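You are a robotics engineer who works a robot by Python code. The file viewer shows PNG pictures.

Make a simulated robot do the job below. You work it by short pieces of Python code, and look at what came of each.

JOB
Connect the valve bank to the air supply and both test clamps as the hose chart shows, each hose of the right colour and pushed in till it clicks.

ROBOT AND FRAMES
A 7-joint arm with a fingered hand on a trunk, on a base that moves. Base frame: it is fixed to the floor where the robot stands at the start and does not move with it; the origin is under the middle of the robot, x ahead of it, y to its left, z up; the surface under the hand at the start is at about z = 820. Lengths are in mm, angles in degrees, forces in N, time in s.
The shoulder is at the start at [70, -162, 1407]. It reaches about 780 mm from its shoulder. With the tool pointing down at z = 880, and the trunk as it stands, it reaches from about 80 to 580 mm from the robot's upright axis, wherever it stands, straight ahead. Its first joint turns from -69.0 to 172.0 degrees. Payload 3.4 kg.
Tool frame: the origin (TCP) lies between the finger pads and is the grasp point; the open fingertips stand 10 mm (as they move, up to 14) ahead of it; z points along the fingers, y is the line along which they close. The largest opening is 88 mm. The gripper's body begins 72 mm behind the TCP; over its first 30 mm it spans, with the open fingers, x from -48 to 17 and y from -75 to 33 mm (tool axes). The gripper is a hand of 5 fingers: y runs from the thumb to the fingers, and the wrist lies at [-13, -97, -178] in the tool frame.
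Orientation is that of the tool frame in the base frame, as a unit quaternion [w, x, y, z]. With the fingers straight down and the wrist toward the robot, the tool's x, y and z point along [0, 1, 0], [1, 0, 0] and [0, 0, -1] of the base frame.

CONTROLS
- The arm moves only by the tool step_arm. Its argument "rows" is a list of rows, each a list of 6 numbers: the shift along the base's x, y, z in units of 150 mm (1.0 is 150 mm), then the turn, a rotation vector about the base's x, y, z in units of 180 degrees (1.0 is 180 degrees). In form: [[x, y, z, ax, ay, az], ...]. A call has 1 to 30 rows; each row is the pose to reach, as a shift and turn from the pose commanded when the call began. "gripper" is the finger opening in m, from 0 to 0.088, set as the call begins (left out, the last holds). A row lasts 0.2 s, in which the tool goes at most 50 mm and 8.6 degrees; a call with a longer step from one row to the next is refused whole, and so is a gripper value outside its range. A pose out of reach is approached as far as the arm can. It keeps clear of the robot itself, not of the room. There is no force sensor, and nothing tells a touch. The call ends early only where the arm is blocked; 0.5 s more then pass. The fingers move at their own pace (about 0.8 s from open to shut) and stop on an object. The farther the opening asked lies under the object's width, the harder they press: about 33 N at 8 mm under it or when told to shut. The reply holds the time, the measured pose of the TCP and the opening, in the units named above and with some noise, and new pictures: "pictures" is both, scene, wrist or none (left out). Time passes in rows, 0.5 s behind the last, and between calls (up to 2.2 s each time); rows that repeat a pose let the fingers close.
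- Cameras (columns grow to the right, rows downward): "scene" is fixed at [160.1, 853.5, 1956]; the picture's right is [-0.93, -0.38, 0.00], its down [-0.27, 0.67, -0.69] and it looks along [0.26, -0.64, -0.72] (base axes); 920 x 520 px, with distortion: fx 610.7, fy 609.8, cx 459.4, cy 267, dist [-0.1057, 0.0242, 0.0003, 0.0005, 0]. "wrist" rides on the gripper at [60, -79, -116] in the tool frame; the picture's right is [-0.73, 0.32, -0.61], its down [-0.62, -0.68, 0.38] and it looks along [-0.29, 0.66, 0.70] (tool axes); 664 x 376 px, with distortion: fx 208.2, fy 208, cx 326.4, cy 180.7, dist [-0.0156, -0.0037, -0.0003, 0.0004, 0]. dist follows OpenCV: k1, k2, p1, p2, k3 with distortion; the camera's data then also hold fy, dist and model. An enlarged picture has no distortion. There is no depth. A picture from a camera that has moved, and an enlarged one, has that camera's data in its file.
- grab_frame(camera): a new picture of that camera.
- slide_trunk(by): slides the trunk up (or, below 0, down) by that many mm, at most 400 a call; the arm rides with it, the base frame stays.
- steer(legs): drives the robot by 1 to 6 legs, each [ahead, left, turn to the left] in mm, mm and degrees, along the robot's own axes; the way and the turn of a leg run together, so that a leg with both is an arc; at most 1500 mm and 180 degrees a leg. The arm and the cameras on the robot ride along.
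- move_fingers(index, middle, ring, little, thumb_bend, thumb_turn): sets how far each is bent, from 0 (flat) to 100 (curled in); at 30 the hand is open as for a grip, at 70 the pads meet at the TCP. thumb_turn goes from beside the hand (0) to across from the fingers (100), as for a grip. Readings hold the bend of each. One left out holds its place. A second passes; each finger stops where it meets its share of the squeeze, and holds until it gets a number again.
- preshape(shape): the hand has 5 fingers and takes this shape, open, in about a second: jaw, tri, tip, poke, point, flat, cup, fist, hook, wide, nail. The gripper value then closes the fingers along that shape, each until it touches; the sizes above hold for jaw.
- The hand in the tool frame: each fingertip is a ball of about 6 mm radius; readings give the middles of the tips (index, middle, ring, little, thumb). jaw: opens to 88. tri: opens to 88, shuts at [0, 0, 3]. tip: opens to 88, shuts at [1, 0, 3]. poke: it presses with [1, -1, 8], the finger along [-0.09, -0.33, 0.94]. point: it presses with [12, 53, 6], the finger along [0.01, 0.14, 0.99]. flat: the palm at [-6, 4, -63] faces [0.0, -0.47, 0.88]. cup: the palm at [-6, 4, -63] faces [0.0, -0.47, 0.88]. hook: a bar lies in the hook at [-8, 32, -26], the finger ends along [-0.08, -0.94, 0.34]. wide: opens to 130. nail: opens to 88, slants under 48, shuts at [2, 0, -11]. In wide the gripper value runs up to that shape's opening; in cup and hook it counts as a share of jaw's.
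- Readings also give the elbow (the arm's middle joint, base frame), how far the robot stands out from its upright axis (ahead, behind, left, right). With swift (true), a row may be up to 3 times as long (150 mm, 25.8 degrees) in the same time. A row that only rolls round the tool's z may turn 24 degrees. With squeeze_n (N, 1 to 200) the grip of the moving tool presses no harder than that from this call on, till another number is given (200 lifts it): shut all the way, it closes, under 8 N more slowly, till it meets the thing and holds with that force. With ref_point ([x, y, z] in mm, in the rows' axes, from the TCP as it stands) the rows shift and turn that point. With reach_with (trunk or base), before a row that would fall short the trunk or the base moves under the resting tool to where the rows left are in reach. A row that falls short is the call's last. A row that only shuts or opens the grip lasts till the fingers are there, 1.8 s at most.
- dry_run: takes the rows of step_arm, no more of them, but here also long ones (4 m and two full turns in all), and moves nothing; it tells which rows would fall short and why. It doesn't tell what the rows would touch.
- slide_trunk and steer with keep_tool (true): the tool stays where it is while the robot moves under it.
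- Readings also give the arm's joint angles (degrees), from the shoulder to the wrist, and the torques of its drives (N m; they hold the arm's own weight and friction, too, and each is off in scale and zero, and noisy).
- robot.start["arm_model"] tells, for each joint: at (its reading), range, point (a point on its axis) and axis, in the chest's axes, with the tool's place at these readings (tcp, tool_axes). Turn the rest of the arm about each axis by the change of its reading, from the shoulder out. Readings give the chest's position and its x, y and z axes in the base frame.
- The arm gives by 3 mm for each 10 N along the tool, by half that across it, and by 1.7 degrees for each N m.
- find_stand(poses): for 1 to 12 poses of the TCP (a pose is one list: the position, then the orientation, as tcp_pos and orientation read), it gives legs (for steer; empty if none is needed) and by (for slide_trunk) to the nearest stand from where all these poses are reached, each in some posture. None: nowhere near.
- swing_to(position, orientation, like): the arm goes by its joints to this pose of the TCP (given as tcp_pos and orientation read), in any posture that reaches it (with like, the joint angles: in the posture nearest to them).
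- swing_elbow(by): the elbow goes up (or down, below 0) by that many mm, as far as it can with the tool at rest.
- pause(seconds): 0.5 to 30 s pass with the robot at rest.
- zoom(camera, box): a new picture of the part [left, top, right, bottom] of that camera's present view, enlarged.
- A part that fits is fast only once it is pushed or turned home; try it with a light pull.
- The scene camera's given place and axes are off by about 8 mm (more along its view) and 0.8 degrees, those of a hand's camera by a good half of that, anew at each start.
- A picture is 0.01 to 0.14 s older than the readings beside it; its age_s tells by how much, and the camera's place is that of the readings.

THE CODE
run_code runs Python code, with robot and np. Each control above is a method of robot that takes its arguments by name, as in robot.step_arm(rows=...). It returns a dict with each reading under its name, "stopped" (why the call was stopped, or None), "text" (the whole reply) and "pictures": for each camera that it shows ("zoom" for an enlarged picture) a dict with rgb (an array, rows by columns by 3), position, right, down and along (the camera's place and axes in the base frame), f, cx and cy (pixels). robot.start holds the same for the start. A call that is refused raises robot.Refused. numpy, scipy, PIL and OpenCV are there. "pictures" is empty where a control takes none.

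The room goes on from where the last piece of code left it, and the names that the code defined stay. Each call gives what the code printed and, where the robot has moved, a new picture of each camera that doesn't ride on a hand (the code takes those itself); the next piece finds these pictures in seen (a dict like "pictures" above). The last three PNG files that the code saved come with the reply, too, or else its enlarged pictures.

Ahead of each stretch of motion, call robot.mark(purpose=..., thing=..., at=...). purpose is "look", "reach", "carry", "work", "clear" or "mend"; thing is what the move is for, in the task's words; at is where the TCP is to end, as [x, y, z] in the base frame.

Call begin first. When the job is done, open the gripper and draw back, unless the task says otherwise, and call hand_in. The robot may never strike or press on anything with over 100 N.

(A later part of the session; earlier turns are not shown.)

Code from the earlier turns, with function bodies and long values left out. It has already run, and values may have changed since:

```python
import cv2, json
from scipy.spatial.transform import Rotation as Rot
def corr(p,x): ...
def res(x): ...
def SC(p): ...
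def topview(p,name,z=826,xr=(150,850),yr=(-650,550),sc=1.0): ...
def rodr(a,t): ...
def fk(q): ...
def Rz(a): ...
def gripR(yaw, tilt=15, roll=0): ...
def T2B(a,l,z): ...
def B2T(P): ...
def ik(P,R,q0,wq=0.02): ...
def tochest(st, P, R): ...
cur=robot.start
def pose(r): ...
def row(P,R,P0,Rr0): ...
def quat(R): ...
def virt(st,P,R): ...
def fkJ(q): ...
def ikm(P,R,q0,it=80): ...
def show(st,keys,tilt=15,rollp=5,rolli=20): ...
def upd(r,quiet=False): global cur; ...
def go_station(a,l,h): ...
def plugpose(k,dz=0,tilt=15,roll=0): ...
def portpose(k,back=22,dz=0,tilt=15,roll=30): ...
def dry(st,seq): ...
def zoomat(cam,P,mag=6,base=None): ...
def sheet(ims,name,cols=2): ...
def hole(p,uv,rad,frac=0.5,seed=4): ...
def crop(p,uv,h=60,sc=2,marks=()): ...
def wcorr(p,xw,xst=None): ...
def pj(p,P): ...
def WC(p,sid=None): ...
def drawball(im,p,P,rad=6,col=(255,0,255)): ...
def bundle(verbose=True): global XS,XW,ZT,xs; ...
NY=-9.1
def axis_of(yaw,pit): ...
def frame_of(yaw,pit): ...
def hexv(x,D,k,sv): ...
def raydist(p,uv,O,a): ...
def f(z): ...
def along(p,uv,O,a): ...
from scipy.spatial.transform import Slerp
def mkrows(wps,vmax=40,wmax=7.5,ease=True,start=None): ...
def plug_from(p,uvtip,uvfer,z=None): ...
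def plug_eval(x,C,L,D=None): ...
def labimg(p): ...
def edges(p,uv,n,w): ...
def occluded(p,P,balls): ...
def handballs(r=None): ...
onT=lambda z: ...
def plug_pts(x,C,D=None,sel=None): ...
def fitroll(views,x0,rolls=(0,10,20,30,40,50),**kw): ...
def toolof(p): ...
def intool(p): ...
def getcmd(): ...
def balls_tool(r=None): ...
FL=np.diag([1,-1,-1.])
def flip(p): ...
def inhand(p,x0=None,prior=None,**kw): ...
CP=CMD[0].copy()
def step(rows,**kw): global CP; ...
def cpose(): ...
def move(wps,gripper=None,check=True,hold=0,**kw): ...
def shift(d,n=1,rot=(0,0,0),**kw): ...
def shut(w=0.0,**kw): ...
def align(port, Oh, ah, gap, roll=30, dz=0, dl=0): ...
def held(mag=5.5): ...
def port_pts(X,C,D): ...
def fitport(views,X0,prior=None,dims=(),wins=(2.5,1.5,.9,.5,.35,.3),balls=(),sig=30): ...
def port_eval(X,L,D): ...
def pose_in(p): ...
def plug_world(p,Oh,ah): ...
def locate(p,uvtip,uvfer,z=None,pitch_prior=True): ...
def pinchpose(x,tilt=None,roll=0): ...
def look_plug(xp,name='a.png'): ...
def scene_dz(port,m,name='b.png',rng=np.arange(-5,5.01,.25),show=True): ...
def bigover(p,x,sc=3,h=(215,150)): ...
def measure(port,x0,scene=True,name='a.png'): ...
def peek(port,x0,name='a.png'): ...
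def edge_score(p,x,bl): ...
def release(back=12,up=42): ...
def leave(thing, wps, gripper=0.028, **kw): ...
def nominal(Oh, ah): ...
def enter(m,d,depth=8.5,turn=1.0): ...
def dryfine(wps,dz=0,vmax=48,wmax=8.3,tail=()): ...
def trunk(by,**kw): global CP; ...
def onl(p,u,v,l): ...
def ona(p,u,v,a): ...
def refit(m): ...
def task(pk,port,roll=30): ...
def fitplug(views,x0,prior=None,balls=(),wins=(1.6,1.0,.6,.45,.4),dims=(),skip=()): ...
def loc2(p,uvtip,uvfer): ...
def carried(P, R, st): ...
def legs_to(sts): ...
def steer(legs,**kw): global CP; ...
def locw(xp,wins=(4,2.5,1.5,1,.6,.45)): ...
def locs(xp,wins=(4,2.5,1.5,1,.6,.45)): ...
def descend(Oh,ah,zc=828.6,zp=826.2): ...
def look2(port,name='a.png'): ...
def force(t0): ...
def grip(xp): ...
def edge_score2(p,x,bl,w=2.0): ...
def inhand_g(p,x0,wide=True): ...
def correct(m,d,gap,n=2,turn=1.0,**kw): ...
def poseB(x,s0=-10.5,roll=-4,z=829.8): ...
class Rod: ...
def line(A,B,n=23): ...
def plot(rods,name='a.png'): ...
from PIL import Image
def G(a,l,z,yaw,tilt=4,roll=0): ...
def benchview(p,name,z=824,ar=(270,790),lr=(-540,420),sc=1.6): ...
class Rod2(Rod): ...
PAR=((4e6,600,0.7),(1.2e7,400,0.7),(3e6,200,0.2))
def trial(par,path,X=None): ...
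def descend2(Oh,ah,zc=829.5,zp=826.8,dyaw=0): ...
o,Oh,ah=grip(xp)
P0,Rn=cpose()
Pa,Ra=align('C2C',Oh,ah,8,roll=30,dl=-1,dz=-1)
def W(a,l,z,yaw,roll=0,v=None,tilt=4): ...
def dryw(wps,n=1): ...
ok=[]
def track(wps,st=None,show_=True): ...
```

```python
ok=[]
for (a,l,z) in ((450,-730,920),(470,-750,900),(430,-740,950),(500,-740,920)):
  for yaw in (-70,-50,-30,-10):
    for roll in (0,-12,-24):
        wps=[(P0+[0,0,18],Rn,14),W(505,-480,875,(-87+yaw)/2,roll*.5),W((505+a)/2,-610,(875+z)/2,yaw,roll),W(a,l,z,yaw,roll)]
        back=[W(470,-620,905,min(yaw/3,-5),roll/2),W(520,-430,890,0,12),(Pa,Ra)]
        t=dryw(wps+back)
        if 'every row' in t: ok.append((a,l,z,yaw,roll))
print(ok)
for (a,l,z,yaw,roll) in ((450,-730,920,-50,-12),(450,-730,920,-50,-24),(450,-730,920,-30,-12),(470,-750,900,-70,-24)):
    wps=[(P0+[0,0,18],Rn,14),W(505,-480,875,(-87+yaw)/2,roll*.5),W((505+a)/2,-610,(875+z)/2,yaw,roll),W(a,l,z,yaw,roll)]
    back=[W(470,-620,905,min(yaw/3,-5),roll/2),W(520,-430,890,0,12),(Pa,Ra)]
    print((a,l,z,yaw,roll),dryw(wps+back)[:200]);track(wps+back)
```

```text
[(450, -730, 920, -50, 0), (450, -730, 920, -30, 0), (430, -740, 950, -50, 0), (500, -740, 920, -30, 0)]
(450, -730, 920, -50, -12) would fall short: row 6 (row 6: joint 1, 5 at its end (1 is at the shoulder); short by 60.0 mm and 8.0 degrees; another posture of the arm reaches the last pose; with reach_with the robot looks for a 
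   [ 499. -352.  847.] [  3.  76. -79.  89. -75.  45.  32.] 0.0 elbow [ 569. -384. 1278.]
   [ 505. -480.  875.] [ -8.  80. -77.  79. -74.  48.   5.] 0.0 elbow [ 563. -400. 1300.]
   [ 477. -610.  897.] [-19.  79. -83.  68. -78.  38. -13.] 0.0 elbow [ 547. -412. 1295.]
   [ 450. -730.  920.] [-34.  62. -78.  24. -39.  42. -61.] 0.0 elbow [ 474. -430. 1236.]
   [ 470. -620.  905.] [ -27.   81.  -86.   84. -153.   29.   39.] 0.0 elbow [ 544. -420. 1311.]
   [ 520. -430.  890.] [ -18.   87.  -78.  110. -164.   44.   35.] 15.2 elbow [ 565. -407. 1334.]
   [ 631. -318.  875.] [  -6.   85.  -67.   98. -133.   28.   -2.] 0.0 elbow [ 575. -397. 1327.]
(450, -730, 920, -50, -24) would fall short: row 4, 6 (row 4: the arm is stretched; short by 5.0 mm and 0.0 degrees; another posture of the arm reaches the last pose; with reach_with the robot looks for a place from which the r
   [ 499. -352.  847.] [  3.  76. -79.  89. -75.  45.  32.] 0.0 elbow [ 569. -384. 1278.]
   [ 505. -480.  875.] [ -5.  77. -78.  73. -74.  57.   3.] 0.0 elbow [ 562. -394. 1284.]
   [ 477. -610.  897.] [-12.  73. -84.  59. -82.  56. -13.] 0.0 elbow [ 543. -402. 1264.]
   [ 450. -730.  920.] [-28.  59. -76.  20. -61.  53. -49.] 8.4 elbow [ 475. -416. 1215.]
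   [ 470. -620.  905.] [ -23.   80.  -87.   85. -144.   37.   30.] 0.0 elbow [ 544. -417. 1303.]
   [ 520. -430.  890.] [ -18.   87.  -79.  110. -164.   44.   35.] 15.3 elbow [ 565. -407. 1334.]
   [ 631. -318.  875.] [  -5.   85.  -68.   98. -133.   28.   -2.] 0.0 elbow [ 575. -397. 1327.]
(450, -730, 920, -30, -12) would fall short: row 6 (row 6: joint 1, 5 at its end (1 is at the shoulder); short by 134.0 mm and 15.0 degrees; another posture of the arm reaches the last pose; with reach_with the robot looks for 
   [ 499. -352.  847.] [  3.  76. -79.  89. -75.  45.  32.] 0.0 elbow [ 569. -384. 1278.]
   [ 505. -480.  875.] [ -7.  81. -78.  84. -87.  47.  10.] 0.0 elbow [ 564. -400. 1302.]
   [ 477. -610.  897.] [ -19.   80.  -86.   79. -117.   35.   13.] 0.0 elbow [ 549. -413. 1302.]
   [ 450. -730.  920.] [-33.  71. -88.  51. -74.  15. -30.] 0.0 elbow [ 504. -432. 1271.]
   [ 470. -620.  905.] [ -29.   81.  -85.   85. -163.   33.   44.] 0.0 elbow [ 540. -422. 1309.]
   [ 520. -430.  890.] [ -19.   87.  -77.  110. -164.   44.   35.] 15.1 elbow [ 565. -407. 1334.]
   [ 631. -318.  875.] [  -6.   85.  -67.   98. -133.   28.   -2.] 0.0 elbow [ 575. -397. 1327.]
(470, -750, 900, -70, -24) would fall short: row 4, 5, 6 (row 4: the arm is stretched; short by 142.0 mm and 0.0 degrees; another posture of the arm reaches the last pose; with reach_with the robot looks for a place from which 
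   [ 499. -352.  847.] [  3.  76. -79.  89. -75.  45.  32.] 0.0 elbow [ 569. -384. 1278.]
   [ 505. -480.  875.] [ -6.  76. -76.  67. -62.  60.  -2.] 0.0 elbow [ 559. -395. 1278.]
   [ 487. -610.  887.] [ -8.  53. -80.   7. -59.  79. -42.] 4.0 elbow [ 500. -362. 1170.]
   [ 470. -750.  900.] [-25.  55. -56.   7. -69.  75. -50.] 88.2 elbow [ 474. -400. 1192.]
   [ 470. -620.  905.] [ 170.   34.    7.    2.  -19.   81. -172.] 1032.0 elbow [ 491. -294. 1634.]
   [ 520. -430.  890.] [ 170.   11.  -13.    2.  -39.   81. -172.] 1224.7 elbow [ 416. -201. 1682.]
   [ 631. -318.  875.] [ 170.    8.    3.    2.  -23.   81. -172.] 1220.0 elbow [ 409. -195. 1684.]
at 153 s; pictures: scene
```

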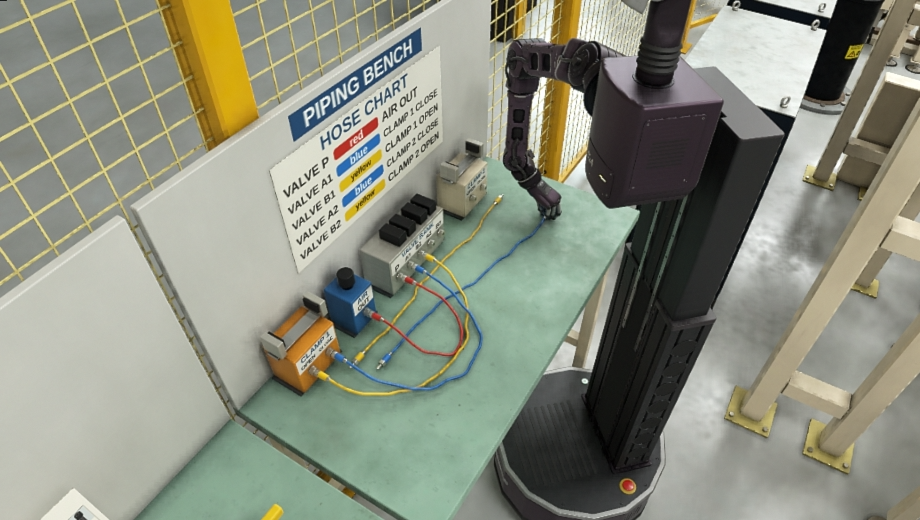

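```python
for yaw in (-55,-45,-35):
  for roll in (2,-4,-10):
    s=''
    for yb in (-35,-25,-15):
        wps=[(P0+[0,0,18],Rn,14),W(505,-480,875,(-87+yaw)/2,roll*.5),W(480,-610,897,yaw-3,roll),W(450,-730,920,yaw,roll)]
        back=[W(470,-610,905,yb,roll/2),W(530,-440,890,yb/2,15),(Pa,Ra)]
        s+=' %s'%('ok' if 'every row' in dryw(wps+back) else '--')+'/%s'%('ok' if 'every row' in dryfine(wps+back) else '--')
    print(yaw,roll,s)
gs=[]
for path in ([(505,-480,50,-66),(480,-610,70,-48),(450,-730,95,-45),(470,-610,80,-25),(530,-440,65,-12),(631,-318,50,0)],
             [(505,-480,50,-66),(480,-610,70,-48),(450,-730,95,-45),(410,-620,80,-25),(470,-440,65,-12),(631,-318,50,0)]):
  for par in PAR:
    g,r=trial(par,path);gs.append(g)
plot(gs)
```

```text
-55 2  ok/ok ok/ok ok/ok
-55 -4  ok/ok ok/ok ok/ok
-55 -10  ok/ok ok/ok ok/ok
-45 2  ok/ok ok/ok ok/ok
-45 -4  ok/ok ok/ok ok/ok
-45 -10  ok/ok ok/ok ok/ok
-35 2  ok/ok ok/ok ok/ok
-35 -4  ok/ok ok/ok ok/ok
-35 -10  ok/ok ok/ok ok/ok
(4000000.0, 600, 0.7) [574. 142.  80.][545.   0.  78.][ 516. -127.   77.][ 516. -127.   78.][ 519. -121.   36.][ 518. -119.   20.]
(12000000.0, 400, 0.7) [569. 139.  76.][523.  -6.  73.][ 479. -132.   74.][ 481. -126.   48.][ 481. -114.   19.][420.  -7.  46.]
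(3000000.0, 200, 0.2) [576. 135.  77.][543. -12.  73.][ 506. -142.   73.][ 514. -123.   44.][499. -48.  29.][398.  66.  61.]
(4000000.0, 600, 0.7) [574. 142.  80.][545.   0.  78.][ 516. -127.   77.][ 516. -127.   78.][ 522. -122.   30.][ 520. -118.    8.]
(12000000.0, 400, 0.7) [569. 139.  76.][523.  -6.  73.][ 479. -132.   74.][ 481. -129.   47.][ 481. -118.   12.][410.   5.  49.]
(3000000.0, 200, 0.2) [576. 135.  77.][543. -12.  73.][ 506. -142.   73.][ 513. -128.   45.][507. -62.  19.][373.  81.  67.]
at 153 s; pictures: scene, a.png
```

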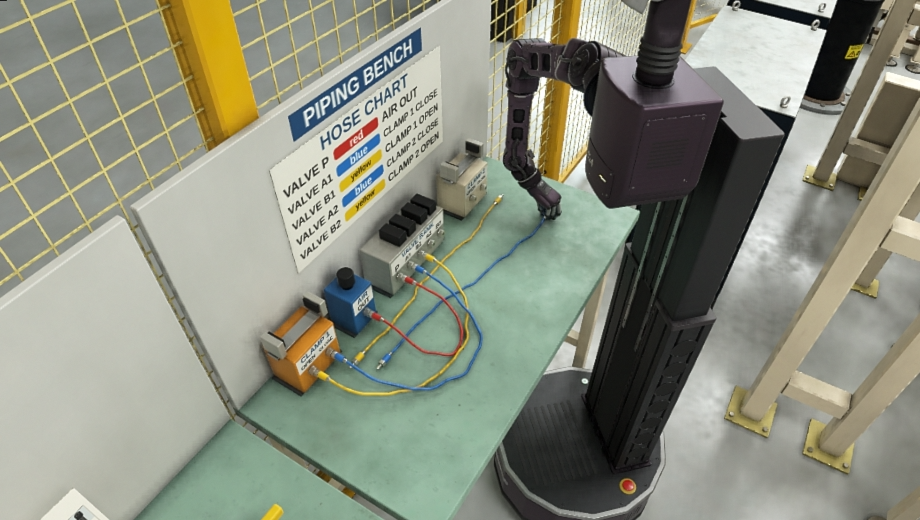

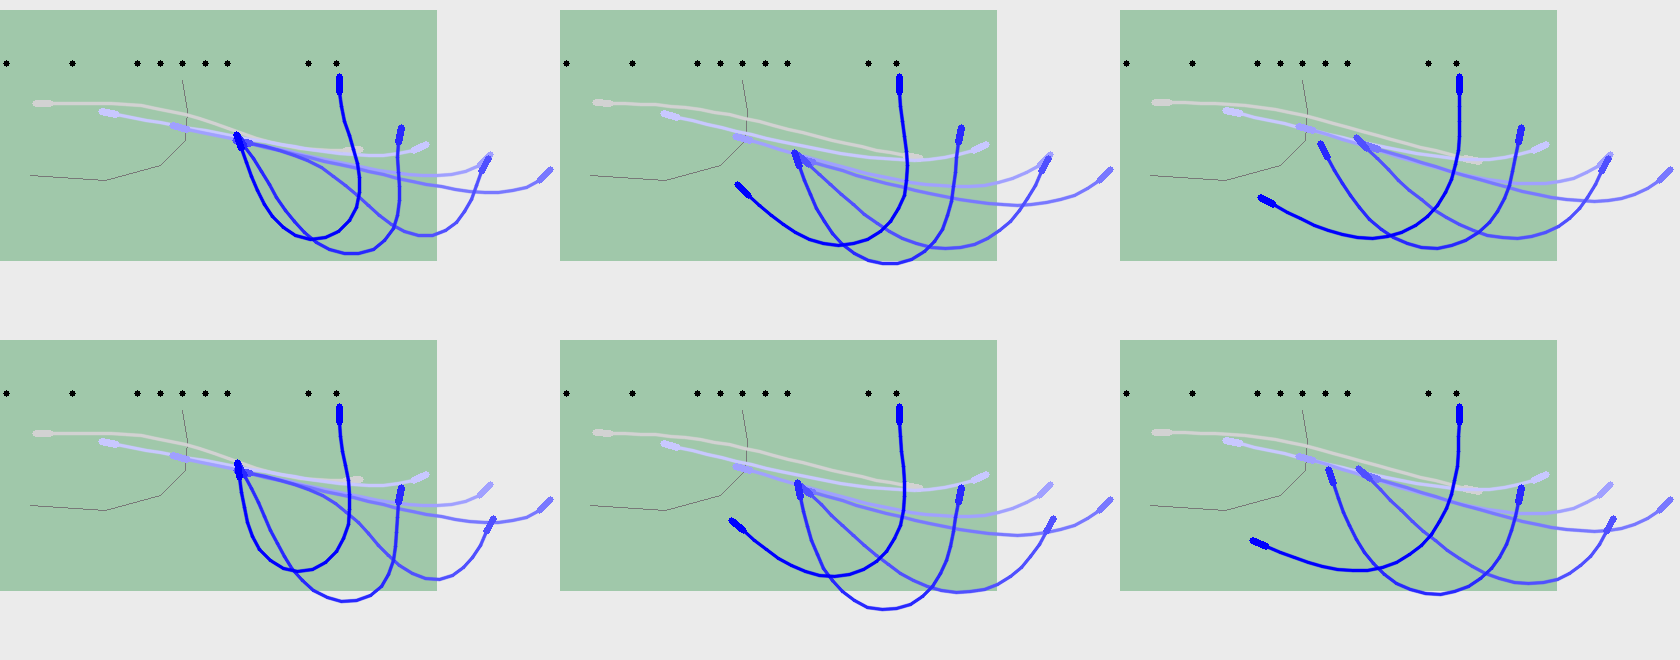

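```python
wps=[(P0+[0,0,18],Rn,12),W(520,-480,872,-76,-3,26),W(520,-610,890,-58,-6,24),W(480,-722,912,-50,-6,24)]
back=[W(480,-610,905,-25,-2),W(535,-440,890,-12,15),(Pa,Ra)]
t=dryw(wps+back);print(t,dryfine(wps+back))
if 'every row' in t:
    robot.mark(purpose='carry',thing='blue hose: out from under the others, to CLAMP 2 CLOSE',at=[float(c) for c in Pa])
    r=move(wps)
    P,R=pose(cur);pw=held();o,Oh,ah=inhand_g(pw,o[0]);sheet(o[4]+[pw],'a.png',2)
    benchview(zoomat('scene',T2B(530,-140,830),mag=1.8),'b.png',lr=(-760,420),sc=1.4);
```

```text
every row is in reach every row is in reach /29
t 157.7 stop None tcpT [ 480.65 -725.21  912.9 ] w 8.7 q [-29.  61. -95.  19. -14.  43. -72.] base [178.8, -142.9, 34.5] chestz 1378.0
  rows 19 err [ 0.65 -3.21  0.9 ] [ 0.02 -0.61 -0.11]
in hand: origin [10.76 -2.17  2.05] tip [33.75 -2.56  2.49] yaw/pitch/roll [ 0.98 -1.08  2.34] score 3.78 at pinch [ 0.   -1.98  1.85] tips z [2.7 3.5 2.2]
at 160 s; pictures: scene, a.png, b.png
```

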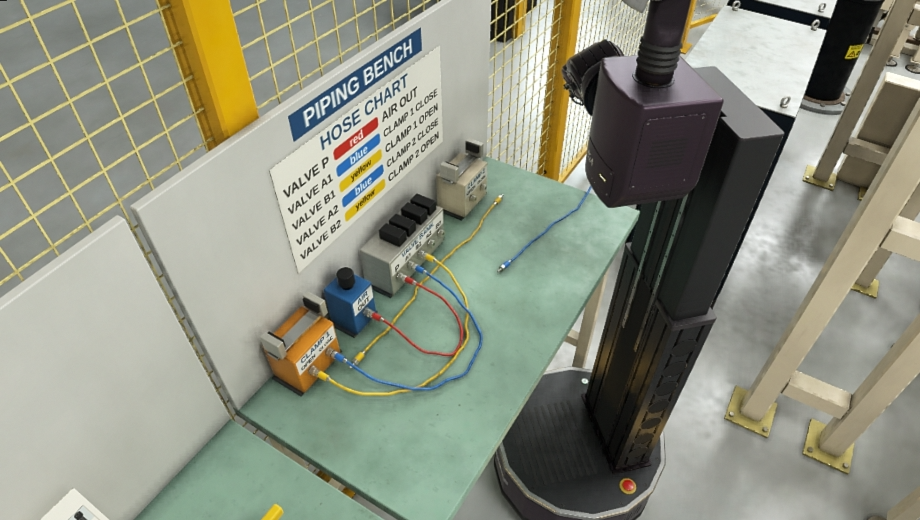

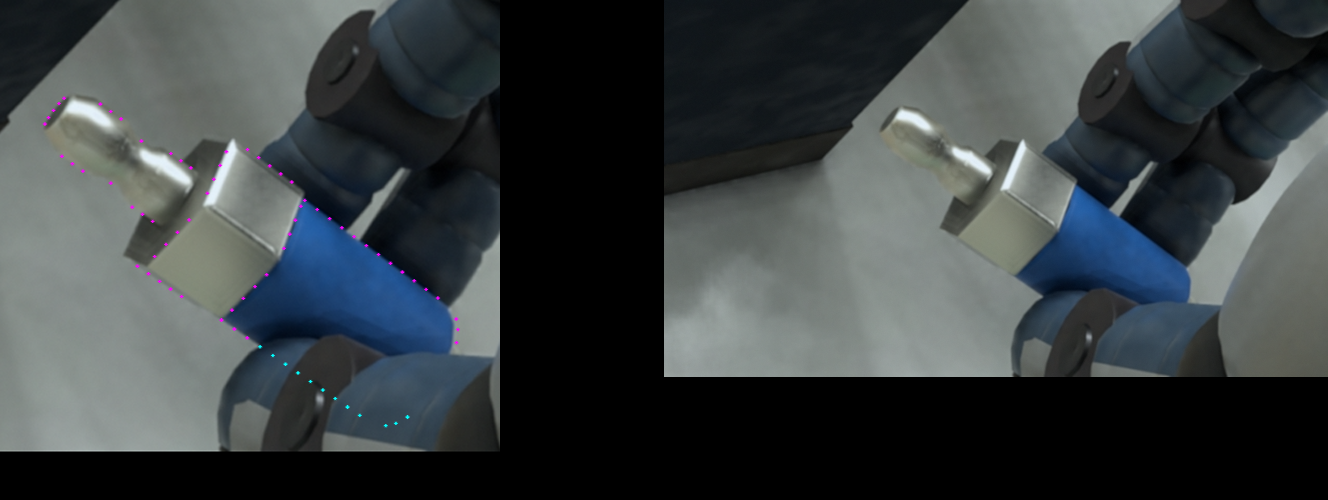

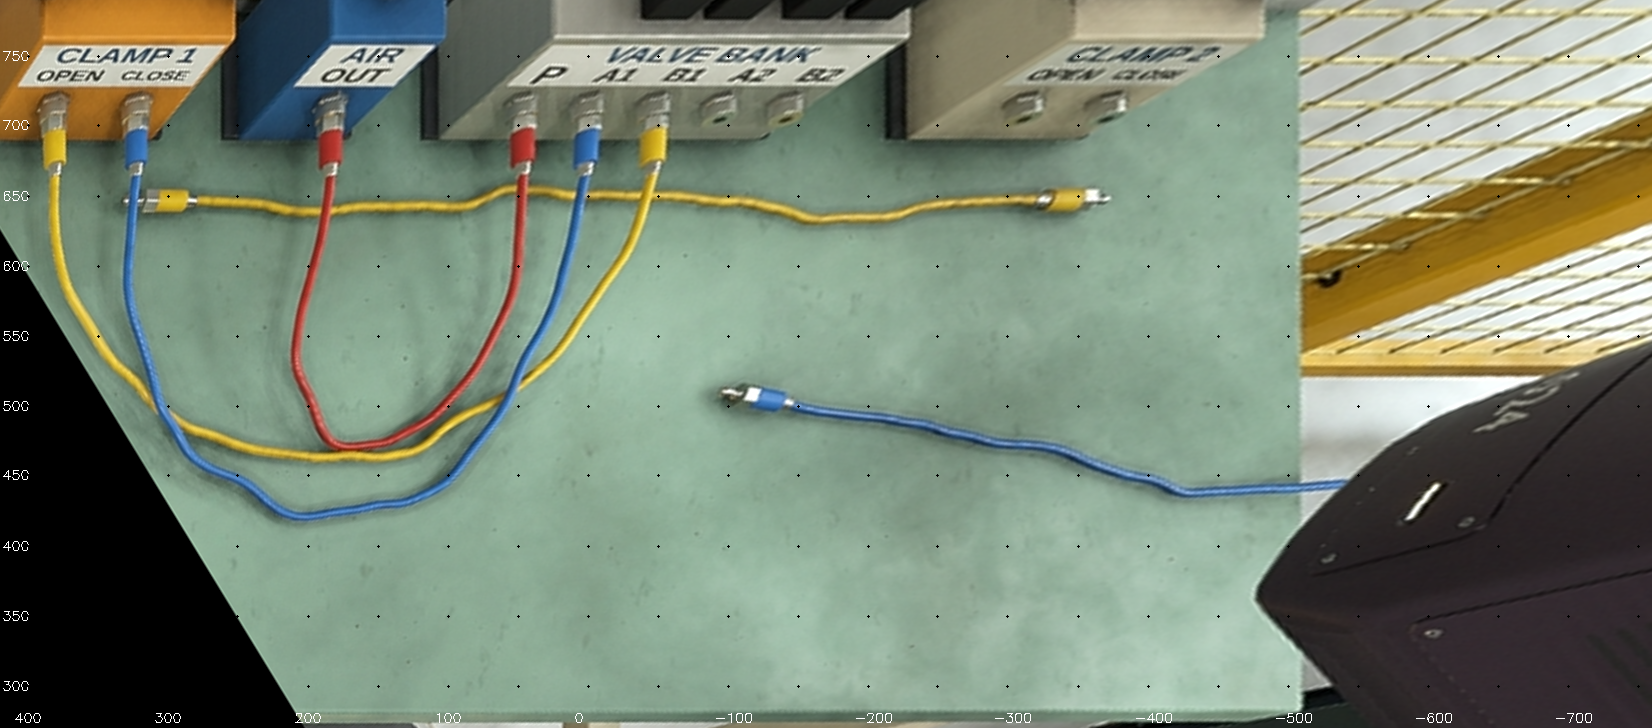

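```python
Oh_=np.array([11.0,-2.3,2.8]);ah_=FL@axis_of(0.7,-2.5)
Pa,Ra=align('C2C',Oh_,ah_,8,roll=30,dl=-1,dz=-1)
back=[W(485,-610,905,-27,-2,30),W(535,-450,892,-12,15,30),(Pa+T2B(-32,-14,4),Ra,26),(Pa,Ra,14)]
print(dryfine(back))
r=move(back)
if r:
    m=measure('C2C',o[0]);m=refit(m)
    benchview(zoomat('scene',T2B(530,-140,830),mag=1.8),'b.png',lr=(-760,420),sc=1.4);
```

```text
every row is in reach /18
t 167.5 stop None tcpT [ 630.81 -317.83  874.6 ] w 8.7 q [ -13.   85.  -59.   99. -132.   30.   -4.] base [178.8, -142.9, 34.5] chestz 1377.6
  rows 19 err [-0.34 -0.33 -0.86] [0.11 0.45 0.49]
in hand: origin [11.06 -1.58  1.57] tip [34.05 -2.08  0.85] yaw/pitch/roll [1.25 1.8  1.51] score 3.6 at pinch [ 0.   -1.34  1.92] tips z [2.8 3.5 1.2]
wrist: port [ 672.67 -312.66  874.92] cost 8.9 | tip-port [-8.04 -2.43  2.  ] known height [-8.1  -2.43  1.39] yaw,pitch [-1.26  3.63]
scene: tip nearer to the wrist camera by 0.5 -> tip-port [-8.05 -2.43  1.88] score 3.5 1.51
refit [11.18 -1.44  1.72] [2.18 3.23 0.83] cost 19.4 at pinch [ 0.   -1.01  2.35] tip-port [-8.03 -2.45  1.87] yaw,pitch [-1.17  5.34]
at 168 s; pictures: scene, a.png, b.png
```

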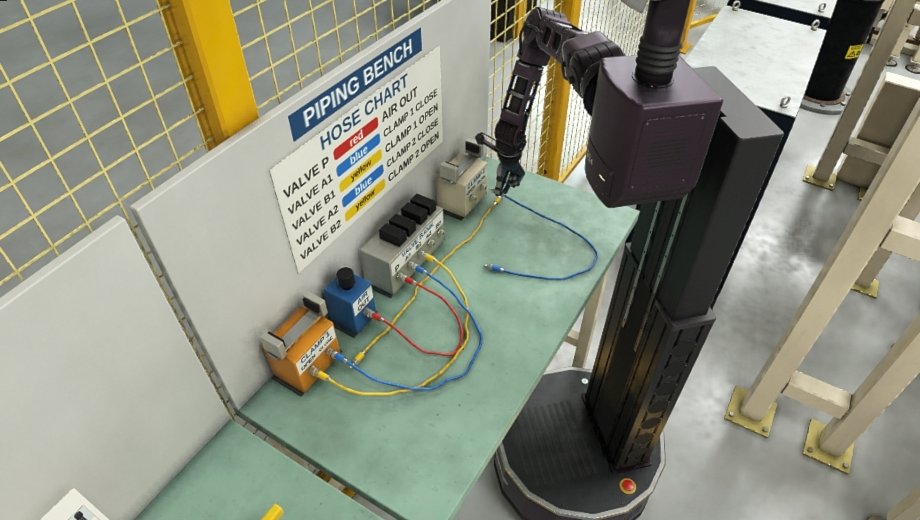

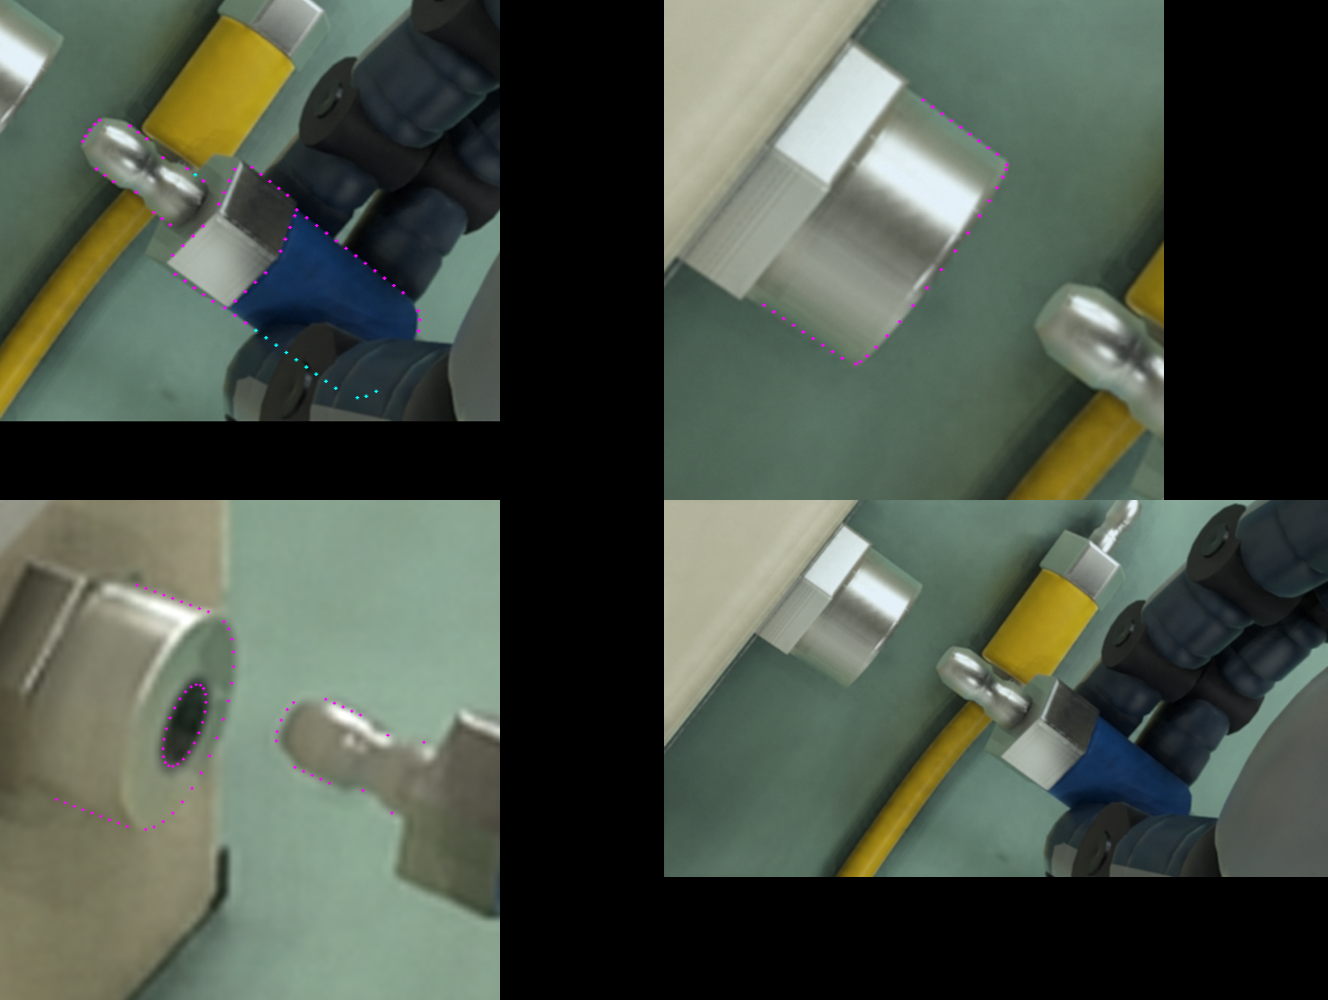

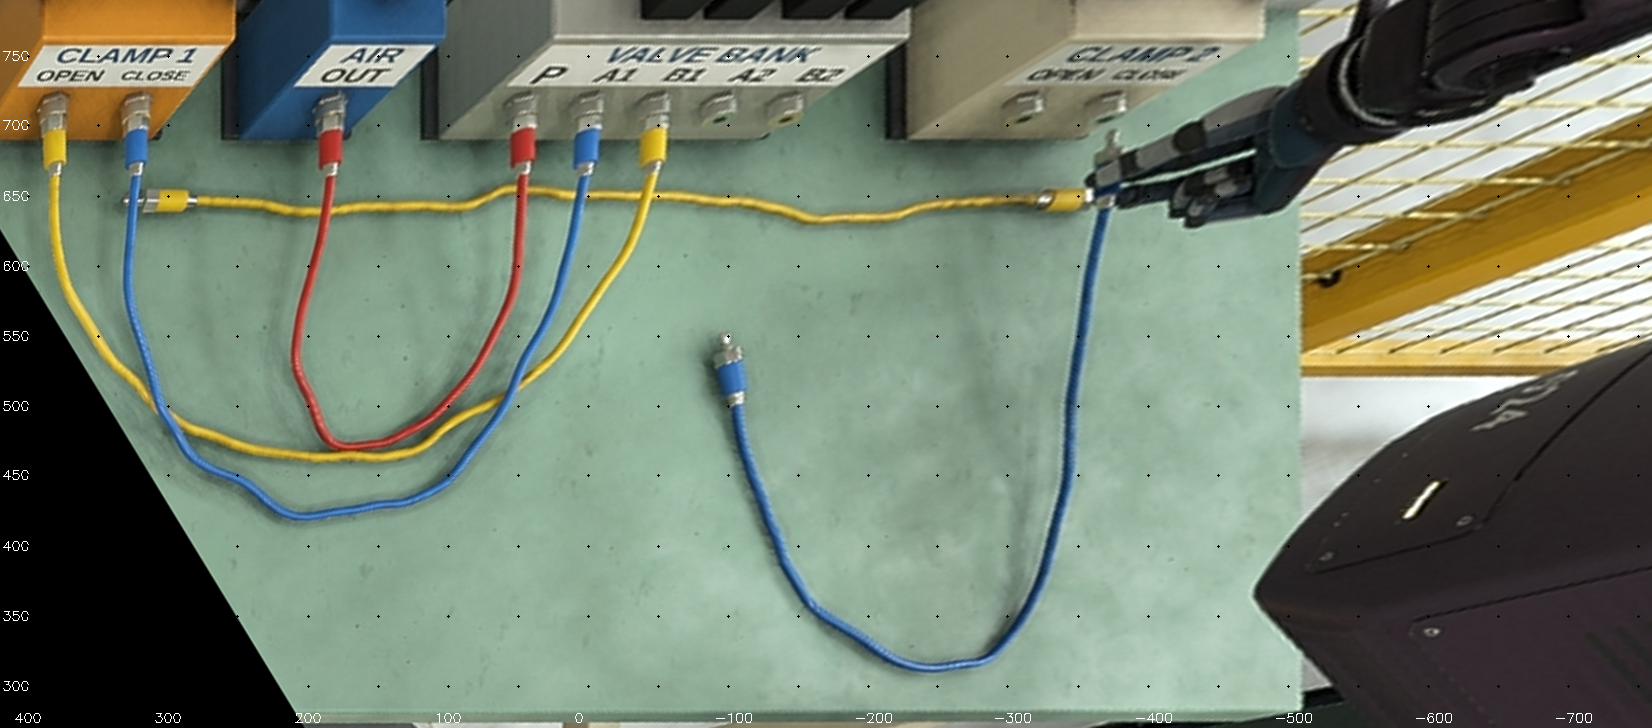

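```python
robot.mark(purpose='work',thing='blue plug into CLAMP 2 CLOSE',at=[float(c) for c in CP+T2B(22,2.4,-1.9)])
correct(m,m['d'],2.5,turn=0.5)
m=measure('C2C',m['o'][0]);m=refit(m)
```

```text
shift [ 5.51  2.1  -0.28] turn [0.42 2.64 0.58]
t 168.8 stop None tcpT [ 638.32 -316.02  874.3 ] w 8.7 q [ -11.   85.  -59.   97. -122.   30.  -14.] base [178.8, -142.9, 34.5] chestz 1377.6
in hand: origin [11.35 -1.77  1.21] tip [34.31 -2.49  0.07] yaw/pitch/roll [1.78 2.84 1.93] score 3.68 at pinch [ 0.   -1.42  1.78] tips z [2.8 3.5 1.2]
wrist: port [ 672.12 -313.03  874.99] cost 5.9 | tip-port [-1.14 -0.33  0.56] known height [-1.25 -0.35  0.01] yaw,pitch [-0.85  2.41]
scene: tip nearer to the wrist camera by 0.25 -> tip-port [-1.2  -0.34  0.25] score 3.18 1.88
refit [11.39 -1.7   1.29] [2.29 3.57 1.57] cost 18.1 at pinch [ 0.   -1.24  2.  ] tip-port [-1.22 -0.35  0.26] yaw,pitch [-0.78  3.29]
at 169 s; pictures: scene, a.png
```

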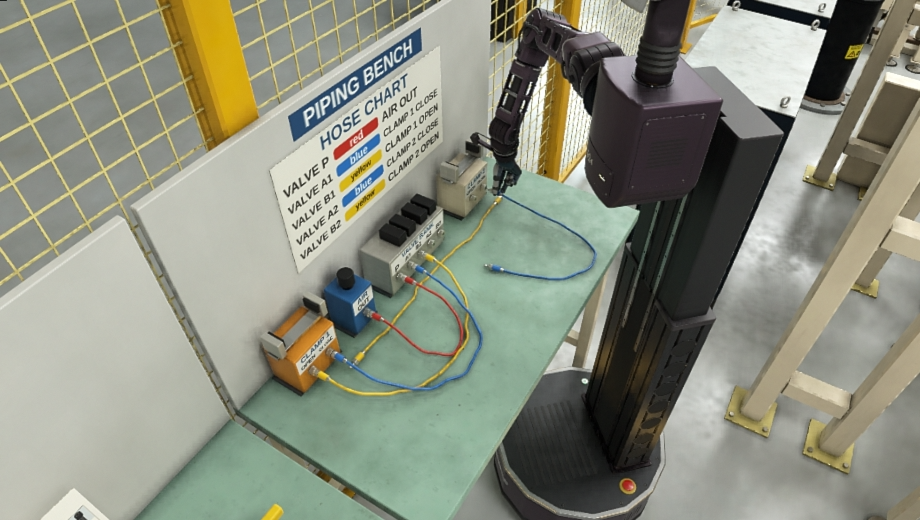

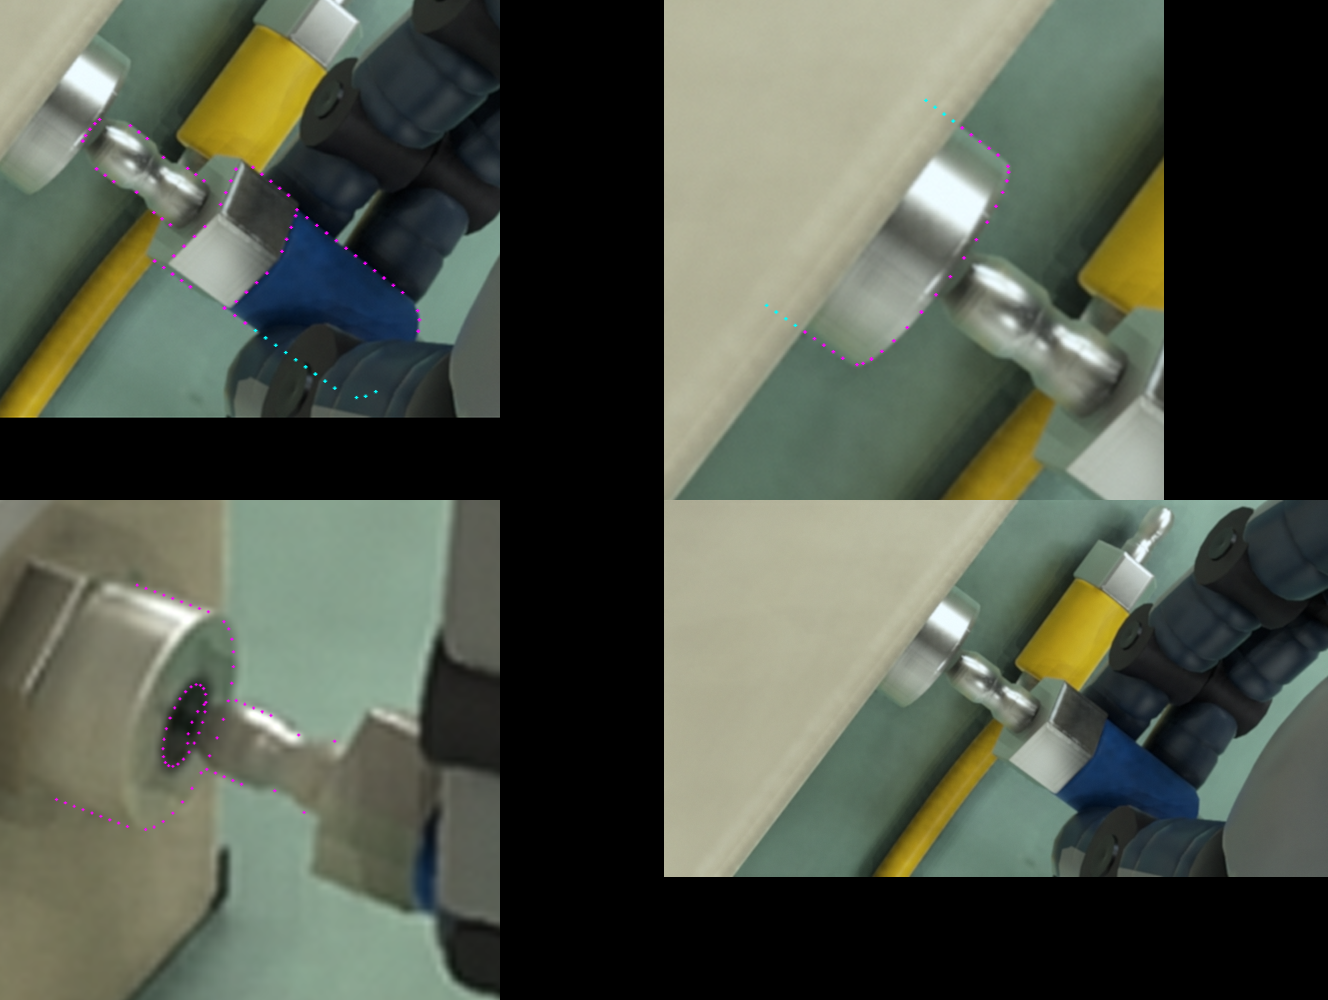

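```python
T0q=np.array(cur['joint torques'])
step([list(T2B(k,0.2,-0.1)/150)+[0,0,0] for k in(2.5,5.5,8.8)])
look2('C2C');force(T0q)
Image.fromarray(zoomat('scene',T2B(700,-290,970),mag=6)['rgb']).save('b.png')
```

```text
t 169.7 stop None tcpT [ 643.27 -315.33  874.1 ] w 7.3 q [ -10.   84.  -59.   95. -120.   31.  -17.] base [178.8, -142.9, 34.5] chestz 1379.3
[[7.6, 8.5, 3.4], [-6.8, 8.4, 3.5], [-1.7, -12.2, 1.8]] [2.72, 12.12, 3.35, 0.3, -0.12, -0.14, -0.1] cmd [ 645.45 -315.2   875.08] cam [ 643.49 -313.85  874.67]
force on the work (a,l,z) [ 3.3  0.9 -0.4]
at 170 s; pictures: scene, a.png, b.png
```

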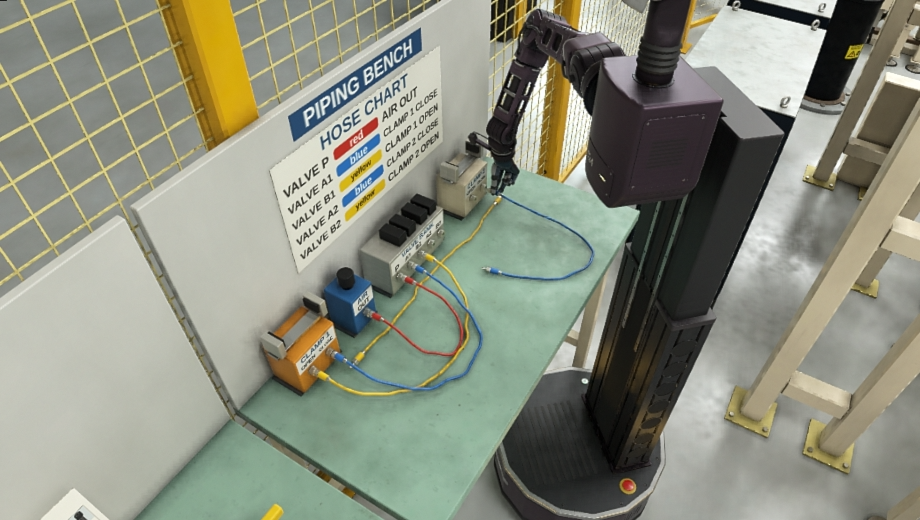

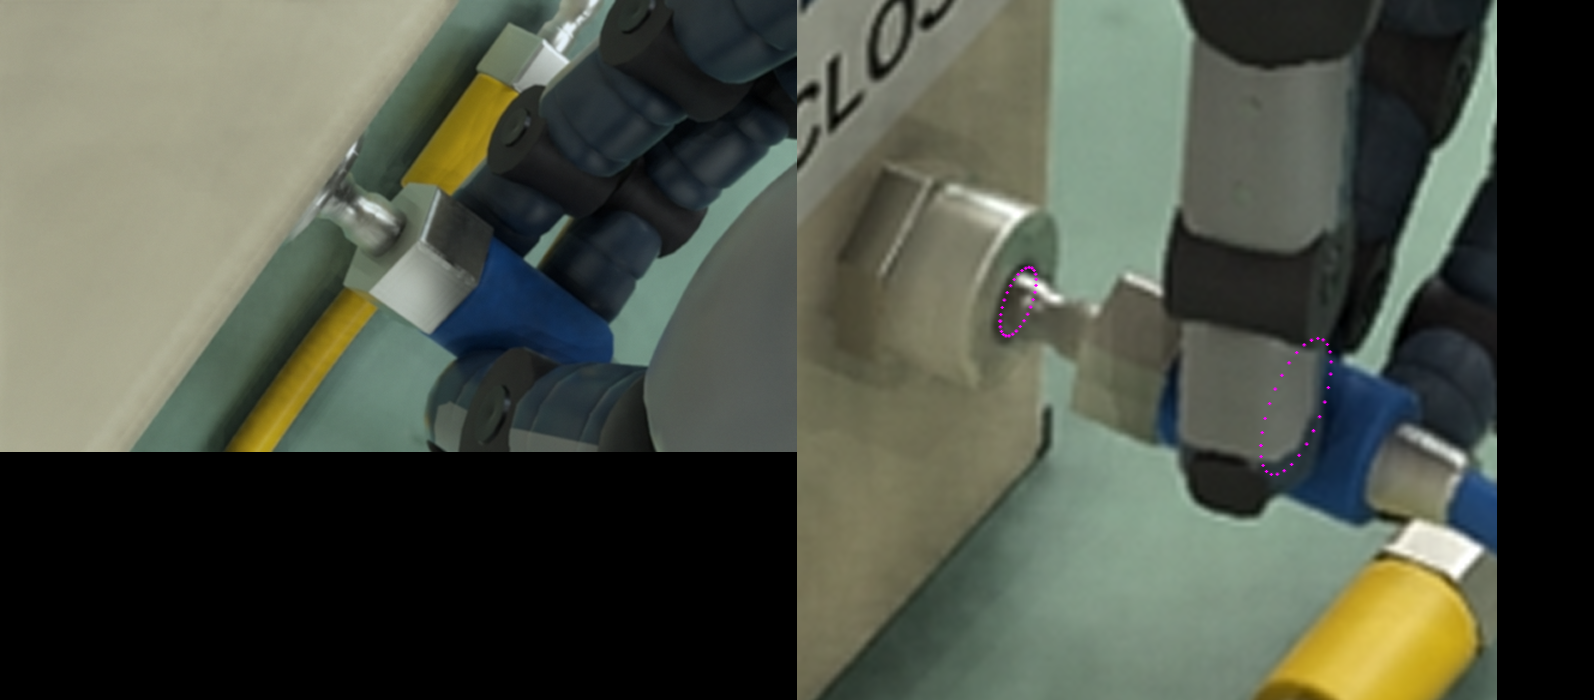

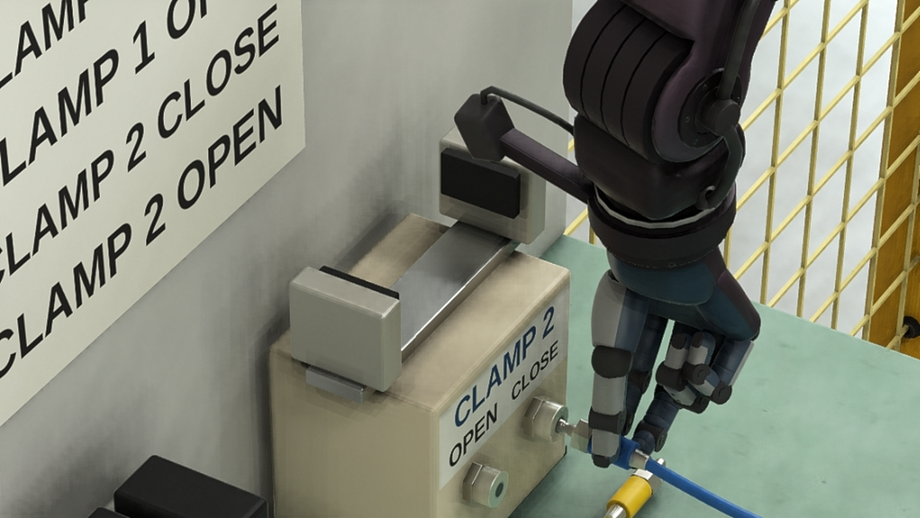

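```python
shift(T2B(19,0,0),5,squeeze_n=27,gripper=0.0)
look2('C2C');force(T0q)
```

```text
t 173.3 stop None tcpT [ 655.98 -316.94  873.9 ] w 5.3 q [  -8.   83.  -58.   91. -112.   32.  -26.] base [178.7, -142.9, 34.5] chestz 1379.0
[[8.7, 7.5, 3.2], [-8.3, 9.3, 3.0], [-2.2, -12.8, 2.2]] [7.81, 16.74, 8.18, -4.26, -1.19, -1.31, 0.34] cmd [ 664.45 -315.2   875.08] cam [ 655.82 -316.28  874.12]
force on the work (a,l,z) [18.1  0.2 -2.7]
at 173 s; pictures: scene, a.png
```

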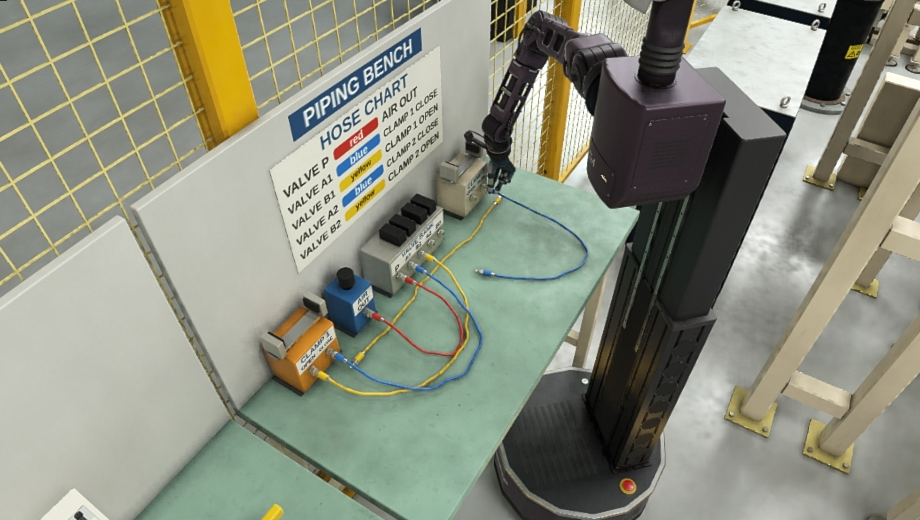

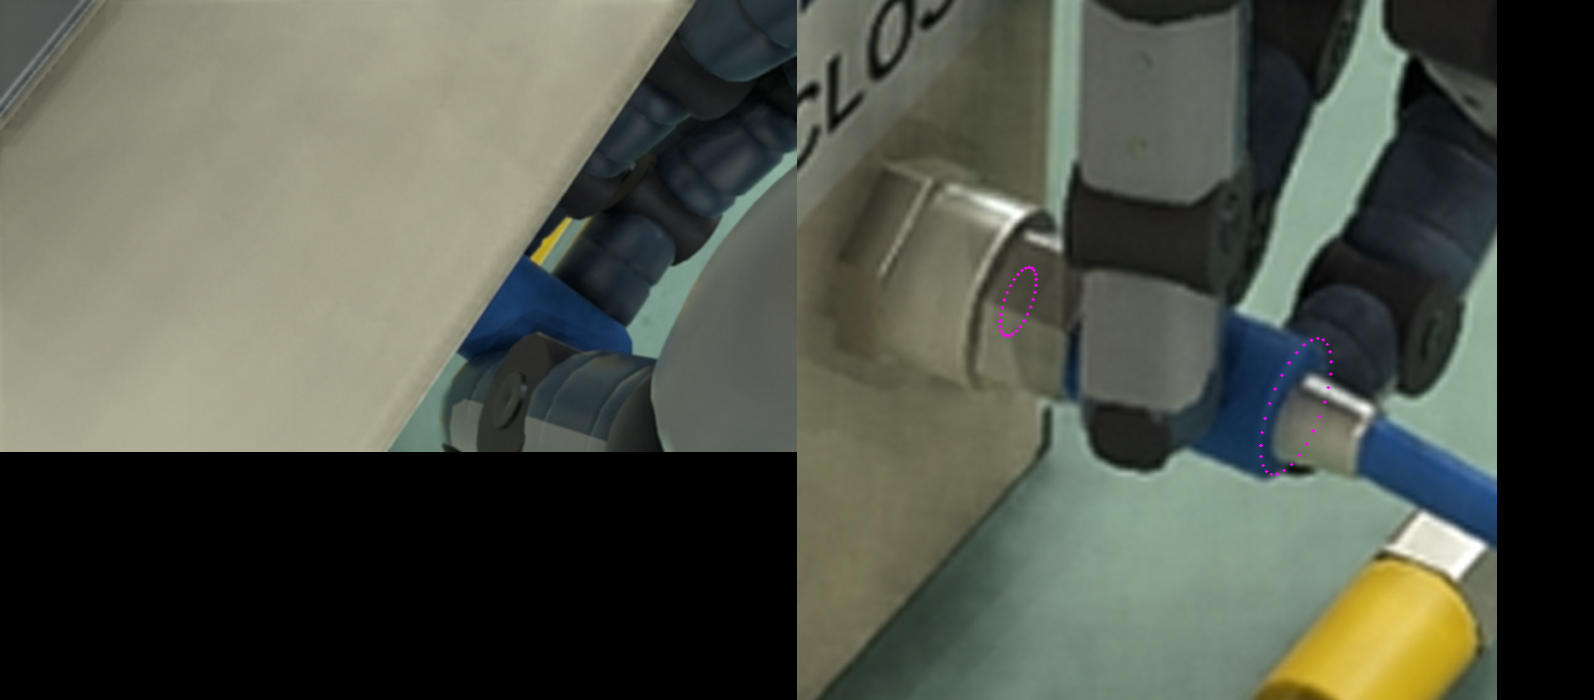

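```python
pwA=robot.grab_frame(camera='wrist')['pictures']['wrist']
shift(T2B(-17.5,0,0),3)
look2('C2C');force(T0q)
pwB=robot.grab_frame(camera='wrist')['pictures']['wrist'];psB=zoomat('scene',T2B(690,-290,950),mag=6)
sheet([cv2.resize(p_['rgb'],None,fx=1.4,fy=1.4,interpolation=cv2.INTER_CUBIC) for p_ in (pwA,pwB)],'b.png',2)
Image.fromarray(psB['rgb']).resize((1840,1036),Image.BICUBIC).save('c.png');print(psB['rgb'].shape)
```

```text
t 176.4 stop None tcpT [ 652.1  -314.83  875.7 ] w 5.4 q [  -9.   84.  -58.   94. -118.   31.  -19.] base [179.1, -142.9, 34.6] chestz 1377.6
[[6.0, 7.4, 2.9], [-7.6, 7.8, 1.2], [1.1, -11.8, 1.2]] [-1.94, 9.12, -1.05, 2.96, 0.6, 0.59, -0.19] cmd [ 646.95 -315.2   875.08] cam [ 652.31 -314.46  875.77]
force on the work (a,l,z) [-7.  -0.3 -0.3]
(518, 920, 3)
at 177 s; pictures: scene, a.png, b.png, c.png
```

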